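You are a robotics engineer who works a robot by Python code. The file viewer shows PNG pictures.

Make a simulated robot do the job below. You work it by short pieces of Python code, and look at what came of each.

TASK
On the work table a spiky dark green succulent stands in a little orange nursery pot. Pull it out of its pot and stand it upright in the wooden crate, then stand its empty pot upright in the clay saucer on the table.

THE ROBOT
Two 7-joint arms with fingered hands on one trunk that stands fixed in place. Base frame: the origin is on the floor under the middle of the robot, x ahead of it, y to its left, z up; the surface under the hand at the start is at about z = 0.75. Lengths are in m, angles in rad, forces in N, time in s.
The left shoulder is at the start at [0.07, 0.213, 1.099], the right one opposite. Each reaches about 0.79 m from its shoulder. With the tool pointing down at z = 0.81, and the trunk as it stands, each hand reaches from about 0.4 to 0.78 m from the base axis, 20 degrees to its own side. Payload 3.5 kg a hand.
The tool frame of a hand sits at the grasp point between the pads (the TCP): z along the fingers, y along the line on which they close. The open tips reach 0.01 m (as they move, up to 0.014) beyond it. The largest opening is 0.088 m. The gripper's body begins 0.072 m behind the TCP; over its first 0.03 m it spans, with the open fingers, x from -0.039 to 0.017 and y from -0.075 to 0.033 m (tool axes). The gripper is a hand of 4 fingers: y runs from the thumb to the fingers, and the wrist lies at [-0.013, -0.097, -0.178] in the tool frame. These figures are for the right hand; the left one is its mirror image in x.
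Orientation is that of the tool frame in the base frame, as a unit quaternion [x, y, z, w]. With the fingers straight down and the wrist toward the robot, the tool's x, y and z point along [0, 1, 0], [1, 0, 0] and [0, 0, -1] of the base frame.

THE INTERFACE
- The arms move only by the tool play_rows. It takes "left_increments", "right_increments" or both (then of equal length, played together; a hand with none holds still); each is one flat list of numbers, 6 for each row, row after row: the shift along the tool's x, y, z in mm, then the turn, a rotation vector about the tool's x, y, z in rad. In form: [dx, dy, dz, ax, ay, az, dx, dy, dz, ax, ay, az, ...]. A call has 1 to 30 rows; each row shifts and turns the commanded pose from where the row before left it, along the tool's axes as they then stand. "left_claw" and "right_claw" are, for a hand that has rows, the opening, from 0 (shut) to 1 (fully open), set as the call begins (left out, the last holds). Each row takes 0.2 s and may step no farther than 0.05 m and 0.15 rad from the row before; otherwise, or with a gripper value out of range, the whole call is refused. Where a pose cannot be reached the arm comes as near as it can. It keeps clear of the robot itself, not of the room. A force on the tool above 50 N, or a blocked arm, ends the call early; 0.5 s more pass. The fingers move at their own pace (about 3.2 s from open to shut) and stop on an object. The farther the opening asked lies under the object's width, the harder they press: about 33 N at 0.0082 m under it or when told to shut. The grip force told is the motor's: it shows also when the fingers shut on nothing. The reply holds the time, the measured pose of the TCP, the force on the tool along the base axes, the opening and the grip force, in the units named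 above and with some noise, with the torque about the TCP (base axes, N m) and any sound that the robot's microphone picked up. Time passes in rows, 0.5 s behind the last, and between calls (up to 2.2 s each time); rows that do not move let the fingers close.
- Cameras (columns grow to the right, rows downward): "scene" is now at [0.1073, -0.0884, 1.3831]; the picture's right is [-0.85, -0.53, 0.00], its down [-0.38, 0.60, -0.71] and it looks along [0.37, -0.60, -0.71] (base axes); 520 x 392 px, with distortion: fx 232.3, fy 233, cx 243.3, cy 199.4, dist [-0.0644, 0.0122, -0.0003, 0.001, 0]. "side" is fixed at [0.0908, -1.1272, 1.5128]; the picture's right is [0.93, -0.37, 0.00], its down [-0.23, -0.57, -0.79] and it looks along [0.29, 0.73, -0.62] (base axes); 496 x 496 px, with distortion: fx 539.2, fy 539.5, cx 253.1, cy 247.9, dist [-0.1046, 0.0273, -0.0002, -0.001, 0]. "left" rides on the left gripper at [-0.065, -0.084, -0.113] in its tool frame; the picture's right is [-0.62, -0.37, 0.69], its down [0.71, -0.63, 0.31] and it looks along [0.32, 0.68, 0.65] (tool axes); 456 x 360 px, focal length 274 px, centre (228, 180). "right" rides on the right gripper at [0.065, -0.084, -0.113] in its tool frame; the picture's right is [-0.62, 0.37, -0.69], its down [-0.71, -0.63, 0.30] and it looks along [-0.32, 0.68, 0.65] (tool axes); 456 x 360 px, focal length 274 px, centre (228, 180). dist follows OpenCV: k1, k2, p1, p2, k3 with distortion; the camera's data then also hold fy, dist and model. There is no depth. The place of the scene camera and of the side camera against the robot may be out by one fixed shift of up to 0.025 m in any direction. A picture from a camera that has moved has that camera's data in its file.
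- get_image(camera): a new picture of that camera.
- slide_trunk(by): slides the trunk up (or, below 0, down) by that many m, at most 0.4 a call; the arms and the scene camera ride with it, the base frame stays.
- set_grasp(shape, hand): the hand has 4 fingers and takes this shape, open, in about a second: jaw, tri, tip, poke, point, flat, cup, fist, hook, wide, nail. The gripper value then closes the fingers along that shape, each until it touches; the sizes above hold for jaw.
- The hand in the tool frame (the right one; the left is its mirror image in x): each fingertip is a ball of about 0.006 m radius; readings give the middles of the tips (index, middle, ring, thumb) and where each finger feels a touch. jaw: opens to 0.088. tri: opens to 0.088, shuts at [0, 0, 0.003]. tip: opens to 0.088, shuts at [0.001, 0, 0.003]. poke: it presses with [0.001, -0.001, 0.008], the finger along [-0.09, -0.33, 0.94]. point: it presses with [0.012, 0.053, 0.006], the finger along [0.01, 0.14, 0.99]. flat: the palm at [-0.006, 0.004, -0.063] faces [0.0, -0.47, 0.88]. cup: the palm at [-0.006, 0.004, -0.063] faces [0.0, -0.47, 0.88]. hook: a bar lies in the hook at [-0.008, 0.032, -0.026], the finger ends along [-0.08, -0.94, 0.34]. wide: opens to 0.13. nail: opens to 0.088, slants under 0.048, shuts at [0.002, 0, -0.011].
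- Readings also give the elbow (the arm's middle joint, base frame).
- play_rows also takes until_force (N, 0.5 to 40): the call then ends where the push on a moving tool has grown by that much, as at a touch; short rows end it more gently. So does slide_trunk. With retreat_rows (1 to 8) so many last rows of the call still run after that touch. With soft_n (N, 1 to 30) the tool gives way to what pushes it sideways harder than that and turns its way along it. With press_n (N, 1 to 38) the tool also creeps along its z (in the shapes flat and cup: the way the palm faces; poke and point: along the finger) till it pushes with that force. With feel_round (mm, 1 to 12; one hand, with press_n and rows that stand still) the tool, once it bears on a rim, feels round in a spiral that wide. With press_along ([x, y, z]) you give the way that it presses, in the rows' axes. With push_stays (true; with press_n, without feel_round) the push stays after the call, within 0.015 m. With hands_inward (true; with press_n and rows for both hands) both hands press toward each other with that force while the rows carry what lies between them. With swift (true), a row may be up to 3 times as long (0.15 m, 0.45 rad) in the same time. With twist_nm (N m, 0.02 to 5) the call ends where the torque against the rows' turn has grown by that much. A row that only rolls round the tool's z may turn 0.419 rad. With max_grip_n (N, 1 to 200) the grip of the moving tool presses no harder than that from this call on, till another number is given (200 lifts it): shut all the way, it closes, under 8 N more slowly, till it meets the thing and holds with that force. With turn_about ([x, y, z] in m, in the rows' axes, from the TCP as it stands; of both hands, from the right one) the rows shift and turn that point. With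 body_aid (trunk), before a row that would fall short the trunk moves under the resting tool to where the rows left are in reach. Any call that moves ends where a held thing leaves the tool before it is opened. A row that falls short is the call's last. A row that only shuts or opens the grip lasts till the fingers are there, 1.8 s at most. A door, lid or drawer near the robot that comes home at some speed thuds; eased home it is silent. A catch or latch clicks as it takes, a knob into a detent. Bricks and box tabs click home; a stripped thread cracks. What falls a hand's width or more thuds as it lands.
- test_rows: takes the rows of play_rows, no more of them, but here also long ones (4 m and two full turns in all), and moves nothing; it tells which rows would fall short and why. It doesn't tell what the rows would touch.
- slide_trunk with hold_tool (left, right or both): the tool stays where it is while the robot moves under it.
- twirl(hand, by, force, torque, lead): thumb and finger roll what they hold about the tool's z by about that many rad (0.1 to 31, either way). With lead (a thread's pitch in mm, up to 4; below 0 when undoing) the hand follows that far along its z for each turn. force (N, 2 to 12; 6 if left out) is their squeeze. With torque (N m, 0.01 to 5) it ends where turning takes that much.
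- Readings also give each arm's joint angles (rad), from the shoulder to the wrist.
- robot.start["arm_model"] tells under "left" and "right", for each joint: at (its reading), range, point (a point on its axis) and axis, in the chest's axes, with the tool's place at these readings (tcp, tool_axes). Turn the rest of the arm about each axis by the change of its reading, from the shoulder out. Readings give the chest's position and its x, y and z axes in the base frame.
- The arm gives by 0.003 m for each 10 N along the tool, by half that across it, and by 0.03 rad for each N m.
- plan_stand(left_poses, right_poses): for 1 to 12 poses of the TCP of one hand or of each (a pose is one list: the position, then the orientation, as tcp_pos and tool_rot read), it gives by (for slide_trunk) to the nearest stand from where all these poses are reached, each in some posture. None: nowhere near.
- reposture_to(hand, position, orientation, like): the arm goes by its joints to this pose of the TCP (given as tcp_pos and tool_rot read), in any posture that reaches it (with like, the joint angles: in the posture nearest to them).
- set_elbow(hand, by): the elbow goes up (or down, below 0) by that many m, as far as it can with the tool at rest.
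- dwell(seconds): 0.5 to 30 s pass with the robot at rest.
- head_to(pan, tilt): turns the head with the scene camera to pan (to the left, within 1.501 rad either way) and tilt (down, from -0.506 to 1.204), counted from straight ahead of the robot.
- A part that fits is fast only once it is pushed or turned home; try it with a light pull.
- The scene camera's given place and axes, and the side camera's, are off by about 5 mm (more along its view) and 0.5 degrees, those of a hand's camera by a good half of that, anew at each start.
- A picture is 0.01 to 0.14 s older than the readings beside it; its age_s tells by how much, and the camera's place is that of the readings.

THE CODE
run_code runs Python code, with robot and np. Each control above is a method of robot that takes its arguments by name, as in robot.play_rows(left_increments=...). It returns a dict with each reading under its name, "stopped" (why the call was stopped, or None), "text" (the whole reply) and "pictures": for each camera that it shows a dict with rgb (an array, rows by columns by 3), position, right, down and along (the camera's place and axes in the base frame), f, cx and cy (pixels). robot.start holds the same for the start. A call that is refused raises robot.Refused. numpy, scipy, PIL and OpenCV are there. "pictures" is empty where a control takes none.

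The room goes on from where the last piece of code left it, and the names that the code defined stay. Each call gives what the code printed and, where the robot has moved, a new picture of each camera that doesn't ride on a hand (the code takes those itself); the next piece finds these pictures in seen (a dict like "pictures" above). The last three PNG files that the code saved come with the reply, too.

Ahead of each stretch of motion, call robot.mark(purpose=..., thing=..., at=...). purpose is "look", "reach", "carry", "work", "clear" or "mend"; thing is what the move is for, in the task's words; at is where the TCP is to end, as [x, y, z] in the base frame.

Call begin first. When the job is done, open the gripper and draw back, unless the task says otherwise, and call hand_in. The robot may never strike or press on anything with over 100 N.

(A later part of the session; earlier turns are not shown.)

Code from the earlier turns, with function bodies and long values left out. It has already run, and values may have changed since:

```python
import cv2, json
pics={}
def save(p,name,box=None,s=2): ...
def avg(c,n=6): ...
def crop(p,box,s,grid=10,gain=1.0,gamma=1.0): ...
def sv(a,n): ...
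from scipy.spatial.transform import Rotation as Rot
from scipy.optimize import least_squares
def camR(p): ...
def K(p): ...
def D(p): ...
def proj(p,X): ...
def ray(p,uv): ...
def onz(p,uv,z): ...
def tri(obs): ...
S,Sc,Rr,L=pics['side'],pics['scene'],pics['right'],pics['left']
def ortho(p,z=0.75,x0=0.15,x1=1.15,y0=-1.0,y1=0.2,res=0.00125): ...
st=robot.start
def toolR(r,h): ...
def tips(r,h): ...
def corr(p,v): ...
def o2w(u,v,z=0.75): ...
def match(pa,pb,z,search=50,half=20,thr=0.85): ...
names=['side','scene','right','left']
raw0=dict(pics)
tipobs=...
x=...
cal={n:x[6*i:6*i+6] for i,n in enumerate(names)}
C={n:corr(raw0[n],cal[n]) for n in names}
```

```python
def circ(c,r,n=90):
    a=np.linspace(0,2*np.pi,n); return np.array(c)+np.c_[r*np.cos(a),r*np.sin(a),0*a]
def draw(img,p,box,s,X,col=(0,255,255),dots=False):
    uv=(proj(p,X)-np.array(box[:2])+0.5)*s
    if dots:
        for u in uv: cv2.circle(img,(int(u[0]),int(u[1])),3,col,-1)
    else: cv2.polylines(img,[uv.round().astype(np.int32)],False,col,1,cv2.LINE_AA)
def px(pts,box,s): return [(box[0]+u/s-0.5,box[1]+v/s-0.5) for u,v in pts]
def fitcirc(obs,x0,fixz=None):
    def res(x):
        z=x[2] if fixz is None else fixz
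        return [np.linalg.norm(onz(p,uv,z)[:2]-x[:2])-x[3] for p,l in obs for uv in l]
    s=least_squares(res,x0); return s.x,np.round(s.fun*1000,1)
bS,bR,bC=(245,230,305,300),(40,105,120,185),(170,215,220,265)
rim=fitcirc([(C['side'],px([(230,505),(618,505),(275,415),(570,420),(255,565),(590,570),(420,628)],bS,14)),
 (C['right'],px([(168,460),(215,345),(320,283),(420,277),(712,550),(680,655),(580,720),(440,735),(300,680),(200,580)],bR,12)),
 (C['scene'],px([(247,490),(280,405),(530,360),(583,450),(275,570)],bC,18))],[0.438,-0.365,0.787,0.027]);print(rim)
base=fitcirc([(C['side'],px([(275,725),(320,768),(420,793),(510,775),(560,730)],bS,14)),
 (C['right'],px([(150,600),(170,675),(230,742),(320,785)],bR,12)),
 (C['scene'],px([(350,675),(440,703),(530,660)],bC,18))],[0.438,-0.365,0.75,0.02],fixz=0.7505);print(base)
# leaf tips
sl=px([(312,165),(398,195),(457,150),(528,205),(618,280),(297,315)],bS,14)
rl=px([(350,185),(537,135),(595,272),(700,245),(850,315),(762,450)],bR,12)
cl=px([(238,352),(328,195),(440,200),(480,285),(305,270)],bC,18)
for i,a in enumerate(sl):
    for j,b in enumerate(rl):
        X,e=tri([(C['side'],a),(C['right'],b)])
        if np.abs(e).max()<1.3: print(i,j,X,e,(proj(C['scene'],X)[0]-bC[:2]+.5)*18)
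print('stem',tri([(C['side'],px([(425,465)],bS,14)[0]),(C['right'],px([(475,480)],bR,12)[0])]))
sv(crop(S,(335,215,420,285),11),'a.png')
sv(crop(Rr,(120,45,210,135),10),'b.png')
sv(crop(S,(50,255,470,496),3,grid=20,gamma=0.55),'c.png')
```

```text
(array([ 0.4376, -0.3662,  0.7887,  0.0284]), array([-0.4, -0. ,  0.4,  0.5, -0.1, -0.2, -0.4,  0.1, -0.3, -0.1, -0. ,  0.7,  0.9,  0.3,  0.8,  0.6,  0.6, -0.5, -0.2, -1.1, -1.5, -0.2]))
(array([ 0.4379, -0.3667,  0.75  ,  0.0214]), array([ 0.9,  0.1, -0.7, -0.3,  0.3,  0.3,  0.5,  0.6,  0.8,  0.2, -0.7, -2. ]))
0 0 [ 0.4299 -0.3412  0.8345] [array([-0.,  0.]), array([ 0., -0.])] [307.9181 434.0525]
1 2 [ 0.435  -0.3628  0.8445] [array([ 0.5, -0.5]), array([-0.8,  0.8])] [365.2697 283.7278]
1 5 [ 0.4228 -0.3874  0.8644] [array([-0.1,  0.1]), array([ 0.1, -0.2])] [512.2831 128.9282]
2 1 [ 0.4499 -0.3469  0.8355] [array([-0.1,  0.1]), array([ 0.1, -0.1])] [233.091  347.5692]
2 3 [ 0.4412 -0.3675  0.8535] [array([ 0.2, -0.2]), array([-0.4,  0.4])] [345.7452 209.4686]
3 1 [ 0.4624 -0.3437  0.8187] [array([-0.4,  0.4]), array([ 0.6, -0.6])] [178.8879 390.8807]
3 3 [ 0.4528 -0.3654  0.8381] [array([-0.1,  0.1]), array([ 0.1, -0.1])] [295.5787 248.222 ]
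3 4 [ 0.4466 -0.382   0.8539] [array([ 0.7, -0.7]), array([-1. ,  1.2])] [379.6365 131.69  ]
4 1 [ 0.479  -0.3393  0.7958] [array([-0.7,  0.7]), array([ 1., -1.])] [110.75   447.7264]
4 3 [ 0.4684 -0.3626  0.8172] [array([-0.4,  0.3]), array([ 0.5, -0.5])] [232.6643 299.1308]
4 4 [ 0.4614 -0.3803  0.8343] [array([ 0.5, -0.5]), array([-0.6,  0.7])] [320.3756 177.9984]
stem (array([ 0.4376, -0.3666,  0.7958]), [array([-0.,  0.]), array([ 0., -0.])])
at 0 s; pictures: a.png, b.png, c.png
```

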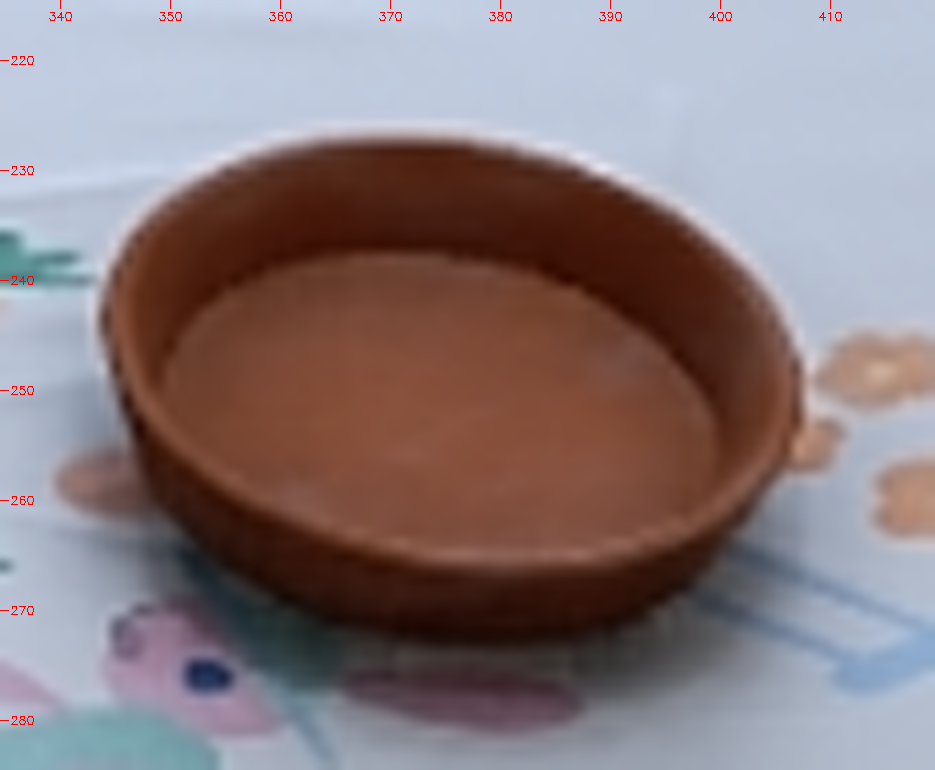

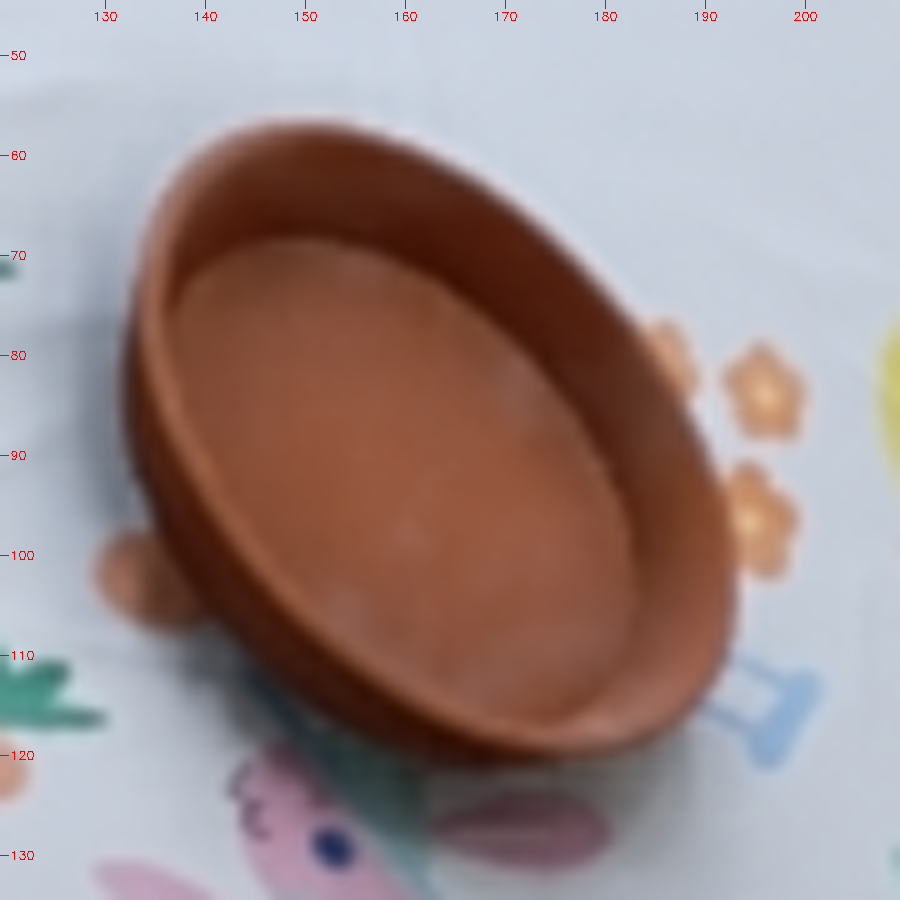

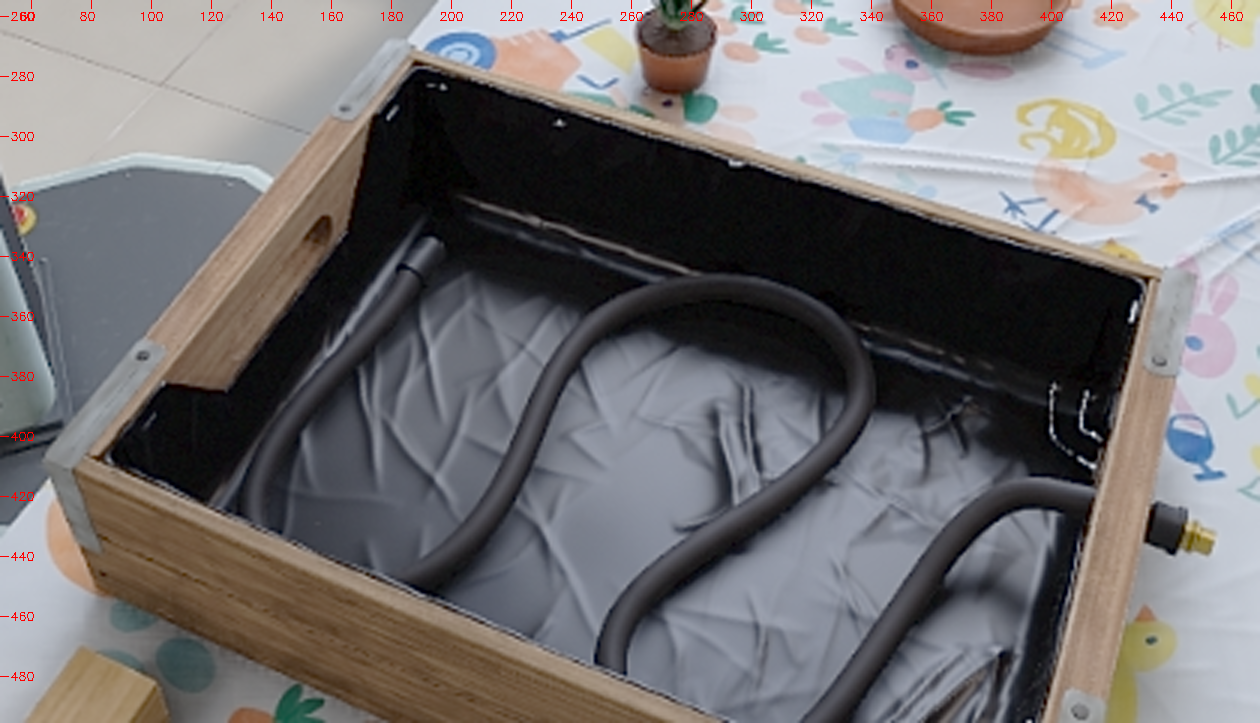

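```python
b1=(335,215,420,285);b2=(120,45,210,135);b3=(50,255,470,496)
print('saucer rim',fitcirc([(C['side'],px([(100,320),(160,205),(280,145),(420,135),(600,175),(740,270),(805,390),(760,490),(520,572),(300,530)],b1,11)),
(C['right'],px([(140,270),(190,155),(300,120),(450,165),(600,280),(700,430),(737,590),(690,715),(570,755),(400,705),(250,570)],b2,10))],[0.69,-0.37,0.775,0.07]))
print('saucer floor',fitcirc([(C['side'],px([(160,380),(230,290),(400,252),(560,280),(680,360),(720,450)],b1,11)),
(C['right'],px([(175,300),(230,250),(320,237),(450,280),(560,385),(630,530),(625,650)],b2,10))],[0.69,-0.37,0.755,0.06]))
sv(crop(Sc,(210,135,280,285),6,gamma=0.6),'a.png')
sv(crop(Rr,(0,225,340,360),3.6,grid=20,gamma=0.4),'b.png')
for z in [0.84,0.85,0.86,0.87,0.88]:
    a=[onz(C['side'],u,z) for u in px([(418,52),(1160,268)],b3,3)]
    b=[onz(C['right'],u,z) for u in [(0,272.5),(235,239.5)]]
    d=a[1]-a[0];d/=np.linalg.norm(d)
    print(z,a,[np.cross(d,q-a[0])[2] for q in b])
```

```text
saucer rim (array([ 0.6715, -0.3752,  0.7784,  0.0692]), array([-0.6, -0.8,  1. ,  0.9,  0.5, -1.2,  0.6,  0.2,  0.2, -0.5, -0.8,  0.5,  0.4, -0.5, -0.2, -0.6, -0.3,  0.5,  0.1,  0.9, -0.2]))
saucer floor (array([ 0.6736, -0.3747,  0.759 ,  0.0555]), array([ 0.9, -0.4, -1.4, -0.4, -0.6, -0.6,  0.3, -0.3, -0.2,  2. ,  1.2,  0.1, -0.4]))
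0.84 [array([ 0.2565, -0.3804,  0.84  ]), array([ 0.5792, -0.6998,  0.84  ])] [np.float64(-0.020965494749828548), np.float64(-0.021934504743525873)]
0.85 [array([ 0.254 , -0.3918,  0.85  ]), array([ 0.5718, -0.7064,  0.85  ])] [np.float64(-0.011741600908169135), np.float64(-0.012681080112516452)]
0.86 [array([ 0.2515, -0.4032,  0.86  ]), array([ 0.5644, -0.7129,  0.86  ])] [np.float64(-0.002517707066509691), np.float64(-0.0034276554815071414)]
0.87 [array([ 0.249 , -0.4146,  0.87  ]), array([ 0.557 , -0.7195,  0.87  ])] [np.float64(0.006706186775149816), np.float64(0.005825769149502308)]
0.88 [array([ 0.2465, -0.426 ,  0.88  ]), array([ 0.5496, -0.726 ,  0.88  ])] [np.float64(0.0159300806168093), np.float64(0.015079193780511674)]
at 0 s; pictures: a.png, b.png
```

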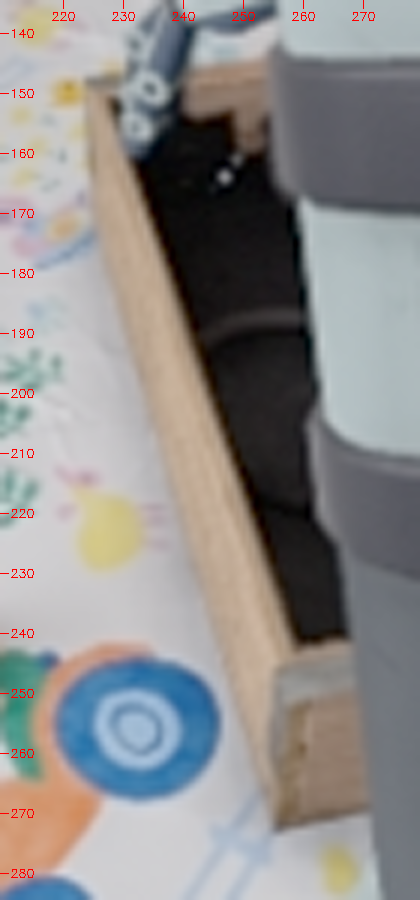

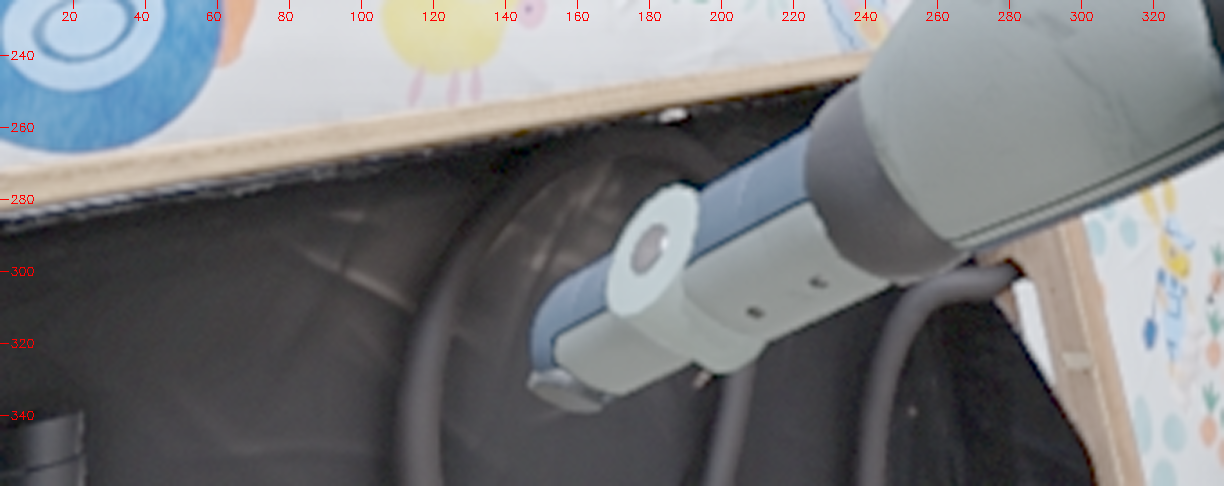

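```python
print('hose end',tri([(C['side'],px([(432,243)],b3,3)[0]),(C['right'],(13,340.5))]))
print('hose cap',tri([(C['side'],px([(412,268)],b3,3)[0]),(C['right'],(13,353))]))
ZR=0.863
crate=np.array([onz(C['side'],u,ZR) for u in px([(392,38),(1195,272),(47,457)],b3,3)]); print(crate)
cin=np.array([onz(C['side'],u,ZR) for u in px([(418,64),(1147,280),(102,458)],b3,3)]); print(cin)
def omap(p,z,x0,x1,y0,y1,res=0.0008,gamma=0.6):
    a=ortho(p,z,x0,x1,y0,y1,res); a=(255*(a/255.)**gamma).astype(np.uint8)
    for xx in np.arange(np.ceil(x0*20)/20,x1,0.05):
        v=int((x1-xx)/res); cv2.line(a,(0,v),(a.shape[1],v),(0,160,0),1); cv2.putText(a,'%.2f'%xx,(0,v-2),0,0.45,(255,0,0),1)
    for yy in np.arange(np.ceil(y0*20)/20,y1,0.05):
        u=int((y1-yy)/res); cv2.line(a,(u,0),(u,a.shape[0]),(0,160,0),1); cv2.putText(a,'%.2f'%yy,(u+2,12),0,0.45,(255,0,0),1)
    return a
a=omap(C['side'],0.765,0.0,0.75,-1.0,-0.25)
q=np.array([cin[0],cin[1],cin[1]+cin[2]-cin[0],cin[2],cin[0]])
cv2.polylines(a,[np.c_[(-0.25-q[:,1])/0.0008,(0.75-q[:,0])/0.0008].astype(np.int32)],False,(255,255,0),1)
sv(a,'a.png')
```

```text
hose end (array([ 0.232 , -0.4792,  0.7767]), [array([ 0.2, -0. ]), array([-0.4,  0.4])])
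hose cap (array([ 0.2202, -0.4884,  0.7699]), [array([ 2.3, -0.4]), array([-4.2,  3.9])])
[[ 0.2397 -0.3884  0.863 ]
 [ 0.5777 -0.7243  0.863 ]
 [ 0.0074 -0.6222  0.863 ]]
[[ 0.2478 -0.4171  0.863 ]
 [ 0.5509 -0.7191  0.863 ]
 [ 0.0318 -0.6317  0.863 ]]
at 0 s; pictures: a.png
```

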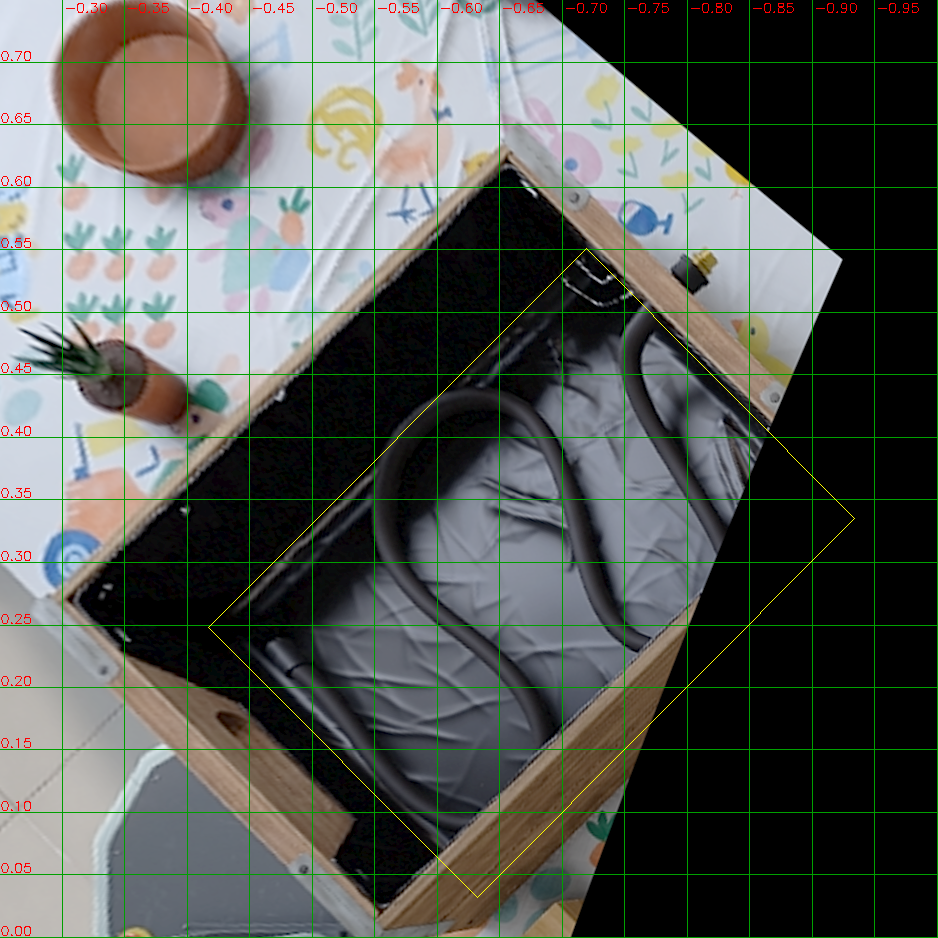

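```python
AM=st['arm_model']
def fk(h,q,chest):
    m=AM[h]; R=np.eye(3);t=np.zeros(3); pts=[]
    for i in range(7):
        p=np.array(m['point'][i]);a=np.array(m['axis'][i]);a/=np.linalg.norm(a)
        pts.append(R@p+t)
        Ri=Rot.from_rotvec(a*(q[i]-m['at'][i])).as_matrix()
        t=t+R@(p-Ri@p); R=R@Ri
    return R@np.array(m['tcp'])+t+chest, R@np.array(m['tool_axes']).T, np.array(pts)+chest
def ik(h,P,R,chest,q0,w=0.02):
    rg=np.array(AM[h]['range'])
    def res(q):
        p,r,_=fk(h,q,chest)
        return np.r_[(p-P)*10,Rot.from_matrix(r@R.T).as_rotvec()*2,w*(q-q0)]
    s=least_squares(res,np.clip(q0,rg[:,0]+.03,rg[:,1]-.03),bounds=(rg[:,0]+.02,rg[:,1]-.02))
    return s.x,np.linalg.norm(s.fun[:3])/10,np.linalg.norm(s.fun[3:6])/2
def Rz(d): return Rot.from_euler('z',d,degrees=True).as_matrix()
def Rx(d): return Rot.from_euler('x',d,degrees=True).as_matrix()
def Ry(d): return Rot.from_euler('y',d,degrees=True).as_matrix()
RD=np.array([[0,1,0],[1,0,0],[0,0,-1.]]).T
def Rleft(psi,th,roll=0):
    # z heading psi, pitched th below level, index side up
    R0=np.array([[0,0,-1],[0,1,0],[1,0,0.]]).T
    return Rz(psi)@Rx(roll)@Ry(th)@R0
print(np.linalg.det(Rleft(0,30)),Rleft(-90,30))
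POT=np.array([0.4377,-0.3664,0.75])
ch0=np.array(st['chest position'])
def pose(P,R): return list(map(float,P))+list(map(float,Rot.from_matrix(R).as_quat()))
for psi in [-70,-80,-90,-100,-110]:
  for th in [25,35]:
    R=Rleft(psi,th);P=POT+[0,0,0.028]
    ps=robot.plan_stand(left_poses=[pose(P,R)])
    o=[]
    for dz in [0,-0.08,-0.16]:
        q,e,er=ik('left',P,R,ch0+[0,0,dz],np.array(st['left_joint angles']))
        o.append((dz,round(e,3),np.round(q,2),np.round(fk('left',q,ch0+[0,0,dz])[2][3],2)))
    print(psi,th,ps['text'][:200]);[print('    ',*k) for k in o]
```

```text
1.0 [[-0.     1.     0.   ]
 [ 0.5    0.    -0.866]
 [-0.866  0.    -0.5  ]]
-70 25 by: None
     0 0.027 [ 0.82 -0.38  1.37  1.03 -0.44  0.81 -0.79] [0.26 0.08 0.91]
     -0.08 0.017 [ 1.01 -0.38  1.41  1.21 -0.28  1.03 -0.64] [0.29 0.08 0.88]
     -0.16 0.015 [ 1.17 -0.38  1.56  1.34 -0.02  1.17 -0.47] [0.31 0.08 0.84]
-70 35 by: None
     0 0.029 [ 0.87 -0.38  1.43  1.08 -0.24  0.94 -0.77] [0.27 0.08 0.93]
     -0.08 0.023 [ 1.02 -0.38  1.53  1.24 -0.05  1.11 -0.65] [0.29 0.08 0.88]
     -0.16 0.023 [ 1.12 -0.38  1.69  1.35  0.17  1.22 -0.56] [0.31 0.08 0.83]
-80 25 by: -0.2
     0 0.014 [ 0.8  -0.38  1.43  0.97 -0.35  0.65 -0.84] [0.26 0.08 0.91]
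     -0.08 0.003 [ 1.   -0.38  1.45  1.16 -0.2   0.88 -0.67] [0.29 0.08 0.87]
     -0.16 0.001 [ 1.24 -0.38  1.56  1.29  0.17  1.01 -0.34] [0.32 0.08 0.85]
-80 35 by: None
     0 0.017 [ 0.86 -0.38  1.48  1.03 -0.17  0.8  -0.85] [0.27 0.08 0.93]
     -0.08 0.01 [ 1.02 -0.38  1.58  1.19  0.04  0.97 -0.7 ] [0.29 0.08 0.88]
     -0.16 0.011 [ 1.16 -0.38  1.74  1.3   0.33  1.07 -0.51] [0.31 0.08 0.84]
-90 25 by: -0.1
     0 0.003 [ 0.83 -0.38  1.47  0.9  -0.22  0.47 -0.84] [0.26 0.08 0.92]
     -0.08 0.0 [ 1.31 -0.38  1.21  1.16  0.02  0.69 -0.14] [0.32 0.08 0.94]
     -0.16 0.0 [ 1.6  -0.38  1.28  1.3   0.28  0.7   0.19] [0.33 0.08 0.94]
-90 35 by: -0.2
     0 0.007 [ 0.88 -0.38  1.54  0.97 -0.05  0.63 -0.89] [0.27 0.08 0.93]
     -0.08 0.0 [ 1.17 -0.38  1.52  1.14  0.24  0.77 -0.48] [0.31 0.08 0.91]
     -0.16 0.001 [ 1.31 -0.38  1.7   1.23  0.51  0.83 -0.33] [0.33 0.08 0.88]
-100 25 by: -0.2
     0 0.0 [ 0.98 -0.38  1.32  0.84 -0.11  0.27 -0.59] [0.29 0.08 0.95]
     -0.08 0.0 [ 1.42 -0.38  1.08  1.12 -0.04  0.44 -0.03] [0.33 0.08 0.97]
     -0.16 0.0 [ 1.7  -0.37  1.13  1.27  0.11  0.45  0.22] [0.34 0.08 0.96]
-100 35 by: -0.1
     0 0.002 [ 0.94 -0.38  1.55  0.9   0.09  0.42 -0.86] [0.28 0.08 0.94]
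     -0.08 0.0 [ 1.38 -0.38  1.3   1.11  0.25  0.48 -0.22] [0.33 0.08 0.96]
     -0.16 0.0 [ 1.66 -0.38  1.34  1.21  0.41  0.43  0.06] [0.33 0.08 0.95]
-110 25 by: -0.2
     0 0.003 [ 0.94 -0.38  1.52  0.73  0.06  0.02 -0.82] [0.28 0.08 0.94]
     -0.08 0.0 [ 1.41 -0.37  1.07  1.02 -0.09  0.17 -0.11] [0.33 0.08 0.96]
     -0.16 0.0 [ 1.62 -0.32  1.18  1.18  0.04  0.21  0.02] [0.34 0.09 0.94]
-110 35 by: -0.2
     0 0.004 [ 0.99 -0.38  1.57  0.81  0.19  0.2  -0.9 ] [0.29 0.08 0.96]
     -0.08 0.0 [ 1.43 -0.38  1.22  1.03  0.18  0.21 -0.24] [0.33 0.08 0.97]
     -0.16 0.0 [ 1.73 -0.38  1.18  1.15  0.23  0.17  0.07] [0.33 0.08 0.97]
at 0 s; pictures: scene, side
```

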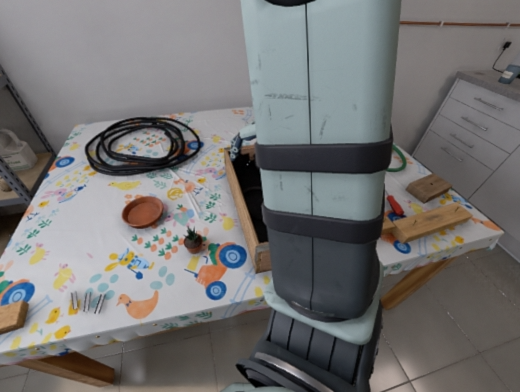

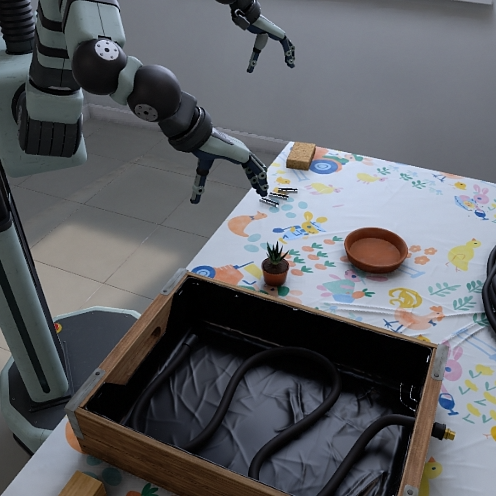

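```python
def seg(a,b,r0,r1=None,n=6):
    r1=r0 if r1 is None else r1
    t=np.linspace(0,1,n)[:,None]; return np.c_[np.array(a)*(1-t)+np.array(b)*t,r0*(1-t)+r1*t]
def handS(h,gap,ringgap=0.088):
    g=gap/2+0.006; Ls=[];nm=[]
    def add(n,s): Ls.append(s); nm.extend([n]*len(s))
    for n,xt,xb,gg in [('index',0.006,0.010,g),('middle',-0.008,-0.009,g),('ring',-0.023,-0.029,ringgap/2+0.006)]:
        pip=[(xt+xb)/2,0.034+gg*0.36,-0.025]
        add(n,seg([xt,gg,0.002],pip,0.0065,0.009)); add(n,seg(pip,[xb,0.022,-0.06],0.009,0.011))
    add('thumb',seg([0,-g,0.002],[0,-0.018-g*0.45,-0.045],0.007,0.011)); add('thumb',seg([0,-0.018-g*0.45,-0.045],[0,-0.03,-0.08],0.012,0.017))
    for xx in [0.003,-0.024]: add('palm',seg([xx,0.018,-0.066],[xx,-0.04,-0.105],0.015,0.018))
    add('wrist',seg([-0.013,-0.052,-0.118],[-0.013,-0.097,-0.178],0.036,0.047))
    add('cam',seg([0.069,-0.092,-0.121],[0.0,-0.07,-0.14],0.027,0.015))
    A=np.vstack(Ls)
    if h=='left': A[:,0]*=-1
    return A,nm
def worldS(h,P,R,gap,pts=None):
    A,nm=handS(h,gap); A=A.copy(); A[:,:3]=A[:,:3]@R.T+P
    if pts is not None:
        e=np.vstack([seg(pts[5],pts[4],0.047,0.047,3),seg(pts[4],pts[3],0.05,0.06),seg(pts[3],pts[2],0.06,0.06)]); A=np.vstack([A,e]); nm=nm+['arm']*len(e)
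    return A,nm
def clear(a,b):
    A,na=a;B,nb=b
    d=np.linalg.norm(A[:,None,:3]-B[None,:,:3],axis=2)-A[:,None,3]-B[None,:,3]
    i,j=np.unravel_index(d.argmin(),d.shape); return round(d.min(),4),na[i],nb[j]
cc=(cin[1]+cin[2])/2; e1=(cin[1]-cin[0]);h1=np.linalg.norm(e1)/2;e1/=2*h1; e2=(cin[2]-cin[0]);h2=np.linalg.norm(e2)/2;e2/=2*h2
def crate_clear(a):
    A,nm=a; u=(A[:,:3]-cc)@e1; v=(A[:,:3]-cc)@e2; best=np.full(len(A),9.)
    for (u0,u1,v0,v1) in [(-h1-.025,-h1,-h2-.013,h2+.013),(h1,h1+.025,-h2-.013,h2+.013),(-h1,h1,-h2-.013,-h2),(-h1,h1,h2,h2+.013)]:
        d=np.sqrt(np.maximum(0,np.maximum(u0-u,u-u1))**2+np.maximum(0,np.maximum(v0-v,v-v1))**2+np.maximum(0,A[:,2]-0.866)**2)-A[:,3]
        best=np.minimum(best,d)
    return round(best.min(),4),nm[best.argmin()]
def Rright(yaw,tilt=0,side=0):
    # tool y heading yaw; tilt>0 leans the wrist further back (fingers point forward)
    return Rz(yaw)@Ry(-tilt)@Rx(side)@RD
ch=ch0+[0,0,-0.12]
RL=Rleft(-100,30);PL=POT+[0,0,0.028]
qL,_,_=ik('left',PL,RL,ch,np.array(st['left_joint angles']))
WL=worldS('left',PL,RL,0.05,fk('left',qL,ch)[2])
print(qL,(WL[0][:,2]-WL[0][:,3]).min(),crate_clear(WL))
for yaw in [-30,0,20,35,50,65,80,100]:
  for tilt in [0,15,30]:
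    R=Rright(yaw,tilt);P=POT+[0,0,0.06]
    q,e,er=ik('right',P,R,ch,np.array(st['right_joint angles']))
    W=worldS('right',P,R,0.06,fk('right',q,ch)[2])
    print(yaw,tilt,round(e,4),np.round(q,2),fk('right',q,ch)[2][3].round(2),clear(WL,W),crate_clear(W))
```

```text
[ 1.5721 -0.3814  1.1747  1.1991  0.1766  0.4531  0.0628] 0.750581415712958 (np.float64(0.1301), 'thumb')
-30 0 0.0 [ 2.37 -0.38 -0.93  2.26 -0.7   0.22  0.3 ] [ 0.28 -0.12  1.17] (np.float64(-0.0038), 'cam', 'cam') (np.float64(0.1083), 'wrist')
-30 15 0.0001 [ 2.41 -0.38 -0.77  2.43 -0.5   0.63  0.32] [ 0.27 -0.12  1.17] (np.float64(-0.0329), 'cam', 'cam') (np.float64(0.0919), 'wrist')
-30 30 0.0076 [ 2.32 -0.38 -0.5   2.49  0.15  1.03  0.85] [ 0.29 -0.12  1.15] (np.float64(-0.0252), 'wrist', 'cam') (np.float64(0.0694), 'wrist')
0 0 0.0 [ 2.42 -0.09 -0.97  2.17 -0.97  0.14 -0.41] [ 0.28 -0.21  1.19] (np.float64(-0.015), 'cam', 'cam') (np.float64(0.0894), 'wrist')
0 15 0.0 [ 2.46  0.11 -0.94  2.32 -1.09  0.43 -0.75] [ 0.27 -0.27  1.19] (np.float64(-0.0089), 'cam', 'cam') (np.float64(0.0544), 'wrist')
0 30 0.0 [ 2.51  0.52 -0.84  2.4  -1.28  0.58 -1.33] [ 0.23 -0.38  1.17] (np.float64(-0.0003), 'thumb', 'thumb') (np.float64(0.0084), 'wrist')
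20 0 0.0 [ 2.43  0.08 -0.96  2.05 -1.09 -0.04 -0.74] [ 0.27 -0.26  1.19] (np.float64(-0.006), 'index', 'index') (np.float64(0.0822), 'wrist')
20 15 0.0 [ 2.49  0.3  -0.93  2.14 -1.18  0.1  -1.03] [ 0.25 -0.32  1.19] (np.float64(-0.0013), 'index', 'index') (np.float64(0.0428), 'wrist')
20 30 0.0 [ 2.54  0.61 -0.89  2.17 -1.27  0.14 -1.34] [ 0.21 -0.4   1.16] (np.float64(0.0054), 'thumb', 'thumb') (np.float64(-0.0006), 'wrist')
35 0 0.0 [ 2.41  0.17 -0.94  1.92 -1.17 -0.2  -0.91] [ 0.27 -0.28  1.18] (np.float64(-0.0079), 'index', 'index') (np.float64(0.0742), 'cam')
35 15 0.0 [ 2.46  0.4  -0.91  1.96 -1.25 -0.14 -1.11] [ 0.25 -0.35  1.17] (np.float64(-0.003), 'index', 'index') (np.float64(0.0351), 'cam')
35 30 0.0 [ 2.5   0.67 -0.85  1.95 -1.32 -0.14 -1.3 ] [ 0.22 -0.41  1.14] (np.float64(0.004), 'index', 'index') (np.float64(-0.0032), 'wrist')
50 0 0.0 [ 2.37  0.24 -0.92  1.77 -1.26 -0.36 -1.03] [ 0.28 -0.31  1.17] (np.float64(-0.008), 'index', 'middle') (np.float64(0.0605), 'cam')
50 15 0.0 [ 2.4   0.48 -0.86  1.76 -1.34 -0.35 -1.14] [ 0.25 -0.37  1.15] (np.float64(-0.0029), 'index', 'middle') (np.float64(0.021), 'cam')
50 30 0.0 [ 2.4   0.74 -0.76  1.7  -1.41 -0.39 -1.22] [ 0.22 -0.43  1.12] (np.float64(0.0043), 'index', 'index') (np.float64(-0.016), 'cam')
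65 0 0.0 [ 2.32  0.3  -0.88  1.61 -1.36 -0.52 -1.12] [ 0.28 -0.32  1.15] (np.float64(-0.0085), 'index', 'ring') (np.float64(0.0528), 'cam')
65 15 0.0 [ 2.32  0.56 -0.77  1.52 -1.45 -0.56 -1.12] [ 0.26 -0.39  1.13] (np.float64(-0.0055), 'index', 'ring') (np.float64(0.015), 'cam')
65 30 0.0001 [ 2.31  0.86 -0.53  1.42 -1.45 -0.69 -1.11] [ 0.22 -0.45  1.08] (np.float64(0.0037), 'index', 'middle') (np.float64(-0.024), 'cam')
80 0 0.0 [ 2.27  0.36 -0.81  1.44 -1.45 -0.69 -1.17] [ 0.29 -0.34  1.14] (np.float64(-0.0143), 'palm', 'ring') (np.float64(0.0501), 'cam')
80 15 0.0001 [ 2.27  0.7  -0.52  1.3  -1.45 -0.89 -1.08] [ 0.25 -0.41  1.1 ] (np.float64(-0.0127), 'index', 'ring') (np.float64(0.0144), 'cam')
80 30 0.0002 [ 2.19  1.11  0.04  1.25 -1.16 -1.24 -1.14] [ 0.2  -0.48  1.03] (np.float64(-0.0007), 'index', 'ring') (np.float64(-0.0235), 'cam')
100 0 0.0001 [ 2.24  0.48 -0.58  1.25 -1.45 -1.01 -1.26] [ 0.28 -0.36  1.12] (np.float64(-0.0165), 'palm', 'ring') (np.float64(0.0534), 'cam')
100 15 0.0001 [ 2.22  0.91  0.03  1.21 -0.95 -1.47 -1.41] [ 0.23 -0.45  1.07] (np.float64(-0.0126), 'palm', 'ring') (np.float64(0.0214), 'cam')
100 30 0.0002 [ 1.95  1.11  0.59  1.12 -0.45 -1.7  -1.7 ] [ 0.21 -0.47  1.01] (np.float64(-0.0017), 'palm', 'ring') (np.float64(-0.0071), 'cam')
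at 0 s; pictures: none, as the robot has not moved
```

```python
DROP=np.array([0.295,-0.65,0.765])
for (psi,th,ro) in [(-100,28,4),(-105,22,6)]:
  RL=Rleft(psi,th,ro);PL=POT+[0,0,0.0275]
  qL,e,_=ik('left',PL,RL,ch,np.array(st['left_joint angles']))
  WL=worldS('left',PL,RL,0.05,fk('left',qL,ch)[2])
  print(psi,th,ro,e,qL,(WL[0][:,2]-WL[0][:,3]).min(),crate_clear(WL))
  for yaw in [-20,-10,0,15,30]:
   for side in [20,30,40]:
    R=Rright(yaw,0,side);P=POT+[0,0,0.062]
    q,e,er=ik('right',P,R,ch,np.array(st['right_joint angles']))
    W=worldS('right',P,R,0.055,fk('right',q,ch)[2])
    A,nm=W; k=[i for i,n in enumerate(nm) if n in('cam','wrist','arm')]
    print(yaw,side,R[:,2].round(2),round(e,4),np.round(q,2),fk('right',q,ch)[2][3].round(2),*clear(WL,W),*clear(WL,(A[k],[nm[i] for i in k])),*crate_clear(W))
```

```text
-100 28 4 2.4326801015416984e-05 [ 1.5647 -0.3814  1.1081  1.2169  0.0535  0.5084  0.0236] 0.7532928419112085 (np.float64(0.1302), 'thumb')
-20 20 [ 0.12  0.32 -0.94] 0.0 [ 2.47  0.08 -0.94  2.19 -0.98  0.16 -0.1 ] [ 0.26 -0.26  1.2 ] 0.0068 index index 0.0176 cam cam 0.0633 wrist
-20 30 [ 0.17  0.47 -0.87] 0.0 [ 2.51  0.27 -0.93  2.14 -1.03  0.11 -0.14] [ 0.25 -0.31  1.19] 0.0078 index index 0.0328 cam cam 0.041 wrist
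-20 40 [ 0.22  0.6  -0.77] 0.0 [ 2.54  0.46 -0.9   2.09 -1.08  0.04 -0.16] [ 0.23 -0.36  1.18] 0.0076 index middle 0.0489 cam cam 0.0178 wrist
-10 20 [ 0.06  0.34 -0.94] 0.0 [ 2.48  0.17 -0.94  2.1  -1.02  0.04 -0.25] [ 0.26 -0.29  1.2 ] 0.0041 index index 0.0257 cam cam 0.0598 wrist
-10 30 [ 0.09  0.49 -0.87] 0.0 [ 2.51  0.35 -0.91  2.03 -1.07 -0.05 -0.24] [ 0.24 -0.33  1.19] 0.005 index index 0.0443 cam cam 0.0389 wrist
-10 40 [ 0.11  0.63 -0.77] 0.0 [ 2.53  0.52 -0.87  1.96 -1.1  -0.14 -0.21] [ 0.23 -0.38  1.17] 0.004 index middle 0.0626 cam cam 0.0168 wrist
0 20 [ 0.    0.34 -0.94] 0.0 [ 2.47  0.25 -0.92  2.01 -1.07 -0.09 -0.36] [ 0.26 -0.31  1.19] 0.0011 index index 0.0369 cam cam 0.0581 wrist
0 30 [ 0.    0.5  -0.87] 0.0 [ 2.49  0.41 -0.88  1.91 -1.11 -0.19 -0.3 ] [ 0.24 -0.35  1.18] 0.0018 index index 0.0571 cam cam 0.0389 wrist
0 40 [ 0.    0.64 -0.77] 0.0 [ 2.49  0.58 -0.82  1.82 -1.14 -0.3  -0.23] [ 0.23 -0.39  1.16] 0.0008 index middle 0.0766 cam cam 0.0178 wrist
15 20 [-0.09  0.33 -0.94] 0.0 [ 2.44  0.33 -0.89  1.84 -1.15 -0.28 -0.48] [ 0.26 -0.33  1.18] -0.0027 index index 0.0565 cam cam 0.0591 wrist
15 30 [-0.13  0.48 -0.87] 0.0 [ 2.43  0.49 -0.81  1.71 -1.18 -0.41 -0.36] [ 0.25 -0.37  1.16] -0.0021 index index 0.0772 cam cam 0.0425 wrist
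15 40 [-0.17  0.62 -0.77] 0.0 [ 2.42  0.67 -0.7   1.59 -1.2  -0.55 -0.23] [ 0.23 -0.41  1.13] -0.0019 index middle 0.0972 cam cam 0.0224 wrist
30 20 [-0.17  0.3  -0.94] 0.0 [ 2.39  0.41 -0.83  1.66 -1.23 -0.47 -0.55] [ 0.26 -0.35  1.16] -0.0067 index ring 0.0774 cam cam 0.0644 wrist
30 30 [-0.25  0.43 -0.87] 0.0 [ 2.36  0.58 -0.7   1.5  -1.25 -0.64 -0.38] [ 0.25 -0.39  1.13] -0.0087 index ring 0.0971 cam cam 0.0502 wrist
30 40 [-0.32  0.56 -0.77] 0.0001 [ 2.33  0.79 -0.47  1.36 -1.19 -0.87 -0.24] [ 0.23 -0.43  1.1 ] -0.0091 index ring 0.1034 index wrist 0.0322 wrist
-105 22 6 1.9744296972891874e-05 [ 1.5059 -0.357   1.026   1.1641 -0.1837  0.3919 -0.0593] 0.7542729074236115 (np.float64(0.1324), 'thumb')
-20 20 [ 0.12  0.32 -0.94] 0.0 [ 2.47  0.08 -0.94  2.19 -0.98  0.16 -0.1 ] [ 0.26 -0.26  1.2 ] 0.0058 index index 0.0381 cam cam 0.0633 wrist
-20 30 [ 0.17  0.47 -0.87] 0.0 [ 2.51  0.27 -0.93  2.14 -1.03  0.11 -0.14] [ 0.25 -0.31  1.19] 0.0069 index index 0.0553 cam cam 0.041 wrist
-20 40 [ 0.22  0.6  -0.77] 0.0 [ 2.54  0.46 -0.9   2.09 -1.08  0.04 -0.16] [ 0.23 -0.36  1.18] 0.0056 index middle 0.0724 cam cam 0.0178 wrist
-10 20 [ 0.06  0.34 -0.94] 0.0 [ 2.48  0.17 -0.94  2.1  -1.02  0.04 -0.25] [ 0.26 -0.29  1.2 ] 0.0038 index index 0.048 cam cam 0.0598 wrist
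-10 30 [ 0.09  0.49 -0.87] 0.0 [ 2.51  0.35 -0.91  2.03 -1.07 -0.05 -0.24] [ 0.24 -0.33  1.19] 0.0037 index middle 0.0675 cam cam 0.0389 wrist
-10 40 [ 0.11  0.63 -0.77] 0.0 [ 2.53  0.52 -0.87  1.96 -1.1  -0.14 -0.21] [ 0.23 -0.38  1.17] 0.0024 index middle 0.0861 cam cam 0.0168 wrist
0 20 [ 0.    0.34 -0.94] 0.0 [ 2.47  0.25 -0.92  2.01 -1.07 -0.09 -0.36] [ 0.26 -0.31  1.19] 0.0017 index index 0.06 cam cam 0.0581 wrist
0 30 [ 0.    0.5  -0.87] 0.0 [ 2.49  0.41 -0.88  1.91 -1.11 -0.19 -0.3 ] [ 0.24 -0.35  1.18] 0.0008 index middle 0.0804 cam cam 0.0389 wrist
0 40 [ 0.    0.64 -0.77] 0.0 [ 2.49  0.58 -0.82  1.82 -1.14 -0.3  -0.23] [ 0.23 -0.39  1.16] -0.0004 index middle 0.0999 cam cam 0.0178 wrist
15 20 [-0.09  0.33 -0.94] 0.0 [ 2.44  0.33 -0.89  1.84 -1.15 -0.28 -0.48] [ 0.26 -0.33  1.18] -0.0009 index index 0.0801 cam cam 0.0591 wrist
15 30 [-0.13  0.48 -0.87] 0.0 [ 2.43  0.49 -0.81  1.71 -1.18 -0.41 -0.36] [ 0.25 -0.37  1.16] -0.0013 index middle 0.1003 cam cam 0.0425 wrist
15 40 [-0.17  0.62 -0.77] 0.0 [ 2.42  0.67 -0.7   1.59 -1.2  -0.55 -0.23] [ 0.23 -0.41  1.13] -0.0032 index ring 0.1061 index wrist 0.0224 wrist
30 20 [-0.17  0.3  -0.94] 0.0 [ 2.39  0.41 -0.83  1.66 -1.23 -0.47 -0.55] [ 0.26 -0.35  1.16] -0.0077 index ring 0.1006 cam cam 0.0644 wrist
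30 30 [-0.25  0.43 -0.87] 0.0 [ 2.36  0.58 -0.7   1.5  -1.25 -0.64 -0.38] [ 0.25 -0.39  1.13] -0.0096 index ring 0.1059 index wrist 0.0502 wrist
30 40 [-0.32  0.56 -0.77] 0.0001 [ 2.33  0.79 -0.47  1.36 -1.19 -0.87 -0.24] [ 0.23 -0.43  1.1 ] -0.0094 index ring 0.1008 index wrist 0.0322 wrist
at 0 s; pictures: none, as the robot has not moved
```

```python
from scipy.interpolate import PchipInterpolator, CubicSpline
from scipy.spatial.transform import Slerp
RL=Rleft(-105,23,5);PL=POT+[0,0,0.027]
RG=Rright(-15,0,25);PG=POT+[0,0,0.062]
RDrop=Rright(-60,0,25);PD=DROP+[0,0,0.062]
SAU=np.array([0.672,-0.375,0.757])
print(robot.plan_stand(left_poses=[pose(PL,RL),pose(PL-RL[:,2]*0.07,RL)],right_poses=[pose(PG,RG),pose(PG+[0,0,0.15],RG),pose(PD,RDrop),pose(PD+[0,0,0.14],RDrop),pose(POT+[0,0,0.028],Rright(-15)),pose(SAU+[0,0,0.028],Rright(-15))])['text'])
cmd={h:(np.array(st[h+'_tcp_pos']),toolR(st,h)) for h in ['left','right']}
def path(h,wps,n=None,v=0.035,w=0.11,start=None):
    P0,R0=start or cmd[h]
    Ps=np.array([P0]+[p for p,_ in wps]); Rs=Rot.from_matrix([R0]+[r for _,r in wps])
    d=np.maximum(np.linalg.norm(np.diff(Ps,axis=0),axis=1)/v,(Rs[:-1].inv()*Rs[1:]).magnitude()/w)+1e-6
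    s=np.r_[0,np.cumsum(d)]
    if n is None: n=max(2,int(np.ceil(s[-1]*1.25))+1)
    k=np.arange(n)+0.5; ramp=max(1.0,min(3,n/3)); sp=np.minimum(1,np.minimum(k,n-k)/ramp); t=np.clip(np.cumsum(sp)/sp.sum()*s[-1],0,s[-1])
    return list(zip(PchipInterpolator(s,Ps)(t),Slerp(s,Rs)(t).as_matrix()))
def rows(h,poses,start=None):
    P,R=start or cmd[h]; out=[]
    for p,r in poses:
        out+=list(R.T@(p-P)*1000)+list(Rot.from_matrix(R.T@r).as_rotvec()); P,R=p,r
    return [float(round(a,5)) for a in out]
def kw(left,right):
    n=max(len(left or []),len(right or [])); k={}
    for h,l in [('left',left),('right',right)]:
        if l: k[h+'_increments']=rows(h,l+[l[-1]]*(n-len(l)))
    return k
def test(left=None,right=None): print(robot.test_rows(**kw(left,right))['text'])
def show(r,hs=('left','right')):
    print('t',r['clock'],'stopped',r['stopped'])
    for h in hs:
        P=np.array(r[h+'_tcp_pos']); print(h,P,'err mm',((P-cmd[h][0])*1000).round(1),'rot',round(Rot.from_matrix(toolR(r,h)@cmd[h][1].T).magnitude(),3),'F',r[h+'_contact_force'],'gap',r[h+'_finger_gap'],'grip',r[h+'_finger_force'])
def sync(r,h): cmd[h]=(np.array(r[h+'_tcp_pos']),toolR(r,h))
def play(left=None,right=None,**k):
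    global last
    r=robot.play_rows(**kw(left,right),**k); last=r
    for h,l in [('left',left),('right',right)]:
        if l: cmd[h]=l[-1]
    show(r)
    if r['stopped']:
        for h,l in [('left',left),('right',right)]:
            if l: sync(r,h)
    return r
def hold(h,n): return [cmd[h]]*n
```

```text
by: -0.2
at 0 s; pictures: scene, side
```

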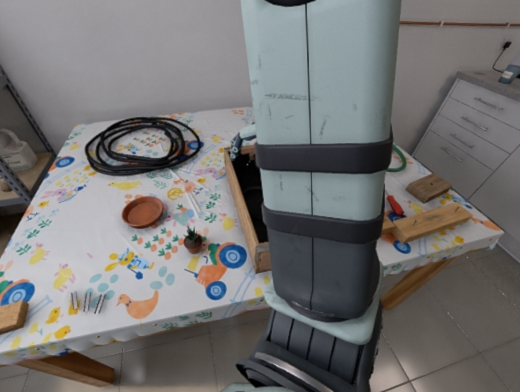

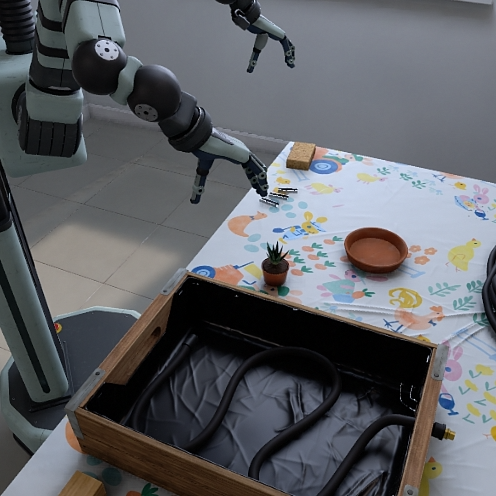

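```python
for dz in [-0.1,-0.15,-0.2]:
    ch=ch0+[0,0,dz]; print(dz)
    q=np.array(st['left_joint angles'])
    for P,R in [(PL-RL[:,2]*0.08+[0,0,0.03],RL),(PL,RL)]:
        q,e,_=ik('left',P,R,ch,q); print('  L',round(e,4),q.round(2),fk('left',q,ch)[2][3:6].round(2).tolist())
    q=np.array(st['right_joint angles'])
    for P,R in [(PG,RG),(PG+[0,0,0.15],RG),(PD+[0,0,0.14],RDrop),(PD,RDrop),(POT+[0,0,0.028],Rright(-15)),(SAU+[0,0,0.028],Rright(-15))]:
        q,e,_=ik('right',P,R,ch,q); print('  R',round(e,4),q.round(2),fk('right',q,ch)[2][3].round(2),crate_clear(worldS('right',P,R,0.07,fk('right',q,ch)[2])))
test(left=path('left',[(PL-RL[:,2]*0.08+[0,0,0.03],RL),(PL,RL)]))
```

```text
-0.1
  L 0.0 [ 1.64 -0.09  1.1   1.49 -0.13  0.41 -0.08] [[0.36, 0.16, 1.01], [0.4, -0.04, 0.91], [0.4, -0.11, 0.89]]
  L 0.0 [ 1.44 -0.36  1.04  1.12 -0.17  0.37 -0.11] [[0.33, 0.09, 0.95], [0.38, -0.11, 0.85], [0.38, -0.18, 0.83]]
  R 0.0 [ 2.45  0.26 -0.9   2.11 -1.02  0.11 -0.22] [ 0.26 -0.31  1.2 ] (np.float64(0.0507), 'wrist')
  R 0.0 [ 2.77  0.04 -1.05  2.02 -1.06 -0.26  0.08] [ 0.19 -0.25  1.27] (np.float64(0.1589), 'thumb')
  R 0.0 [ 2.92  0.44 -1.5   1.66 -0.82 -0.32  0.29] [ 0.13 -0.37  1.25] (np.float64(0.149), 'thumb')
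  R 0.0 [ 2.8   0.71 -1.4   1.77 -0.76 -0.    0.08] [ 0.14 -0.43  1.19] (np.float64(0.0957), 'wrist')
  R 0.0 [ 2.41 -0.03 -0.7   2.23 -0.58  0.35 -0.15] [ 0.28 -0.22  1.2 ] (np.float64(0.0818), 'wrist')
  R 0.0001 [ 2.03  0.1  -0.48  1.11 -0.34 -0.25  0.29] [ 0.34 -0.26  1.11] (np.float64(0.1905), 'arm')
-0.15
  L 0.0 [ 1.76 -0.06  1.18  1.55 -0.02  0.4   0.02] [[0.36, 0.17, 0.99], [0.4, -0.04, 0.91], [0.4, -0.11, 0.89]]
  L 0.0 [ 1.58 -0.33  1.11  1.23 -0.08  0.4  -0.02] [[0.34, 0.09, 0.94], [0.38, -0.11, 0.85], [0.38, -0.18, 0.83]]
  R 0.0 [ 2.56  0.17 -0.97  2.12 -1.04 -0.   -0.13] [ 0.24 -0.29  1.18] (np.float64(0.0507), 'wrist')
  R 0.0 [ 2.84  0.   -1.06  1.92 -1.1  -0.39  0.21] [ 0.17 -0.24  1.23] (np.float64(0.1589), 'thumb')
  R 0.0 [ 2.95  0.39 -1.54  1.56 -0.88 -0.44  0.4 ] [ 0.12 -0.35  1.21] (np.float64(0.149), 'thumb')
  R 0.0 [ 2.81  0.59 -1.46  1.75 -0.82 -0.09  0.16] [ 0.15 -0.4   1.16] (np.float64(0.0957), 'wrist')
  R 0.0 [ 2.48 -0.16 -0.84  2.24 -0.71  0.21 -0.11] [ 0.27 -0.19  1.17] (np.float64(0.0818), 'wrist')
  R 0.0001 [ 2.1   0.06 -0.58  1.11 -0.45 -0.32  0.37] [ 0.34 -0.25  1.08] (np.float64(0.1662), 'arm')
-0.2
  L 0.0 [ 1.86 -0.04  1.26  1.57  0.09  0.36  0.11] [[0.35, 0.17, 0.97], [0.39, -0.04, 0.92], [0.4, -0.11, 0.89]]
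  L 0.0 [ 1.71 -0.31  1.19  1.29  0.03  0.39  0.07] [[0.34, 0.1, 0.93], [0.38, -0.11, 0.85], [0.38, -0.18, 0.83]]
  R 0.0 [ 2.66  0.09 -1.03  2.09 -1.06 -0.13 -0.03] [ 0.22 -0.26  1.15] (np.float64(0.0507), 'wrist')
  R 0.0 [ 2.92  0.   -1.05  1.79 -1.13 -0.51  0.35] [ 0.15 -0.24  1.18] (np.float64(0.1589), 'thumb')
  R 0.0 [ 2.95  0.38 -1.59  1.4  -1.01 -0.54  0.57] [ 0.12 -0.35  1.16] (np.float64(0.149), 'thumb')
  R 0.0 [ 2.79  0.5  -1.54  1.7  -0.94 -0.17  0.28] [ 0.16 -0.38  1.13] (np.float64(0.0957), 'wrist')
  R 0.0 [ 2.49 -0.29 -1.03  2.21 -0.9   0.07 -0.04] [ 0.26 -0.15  1.12] (np.float64(0.0818), 'wrist')
  R 0.0001 [ 2.15  0.03 -0.7   1.05 -0.6  -0.39  0.48] [ 0.33 -0.24  1.04] (np.float64(0.1431), 'arm')
left hand would fall short: row 18 (row 18: the arm would meet the robot's body; short by 0.015 m and 0.0 rad; the last pose is in reach with the trunk moved by -0.1 m; with body_aid the robot looks for a place from which the rows are in reach)
left fingertips at the last pose, as now bent (base frame): [[0.484, -0.382, 0.787], [0.487, -0.378, 0.774], [0.49, -0.371, 0.762], [0.389, -0.354, 0.774]]
at 0 s; pictures: scene, side
```

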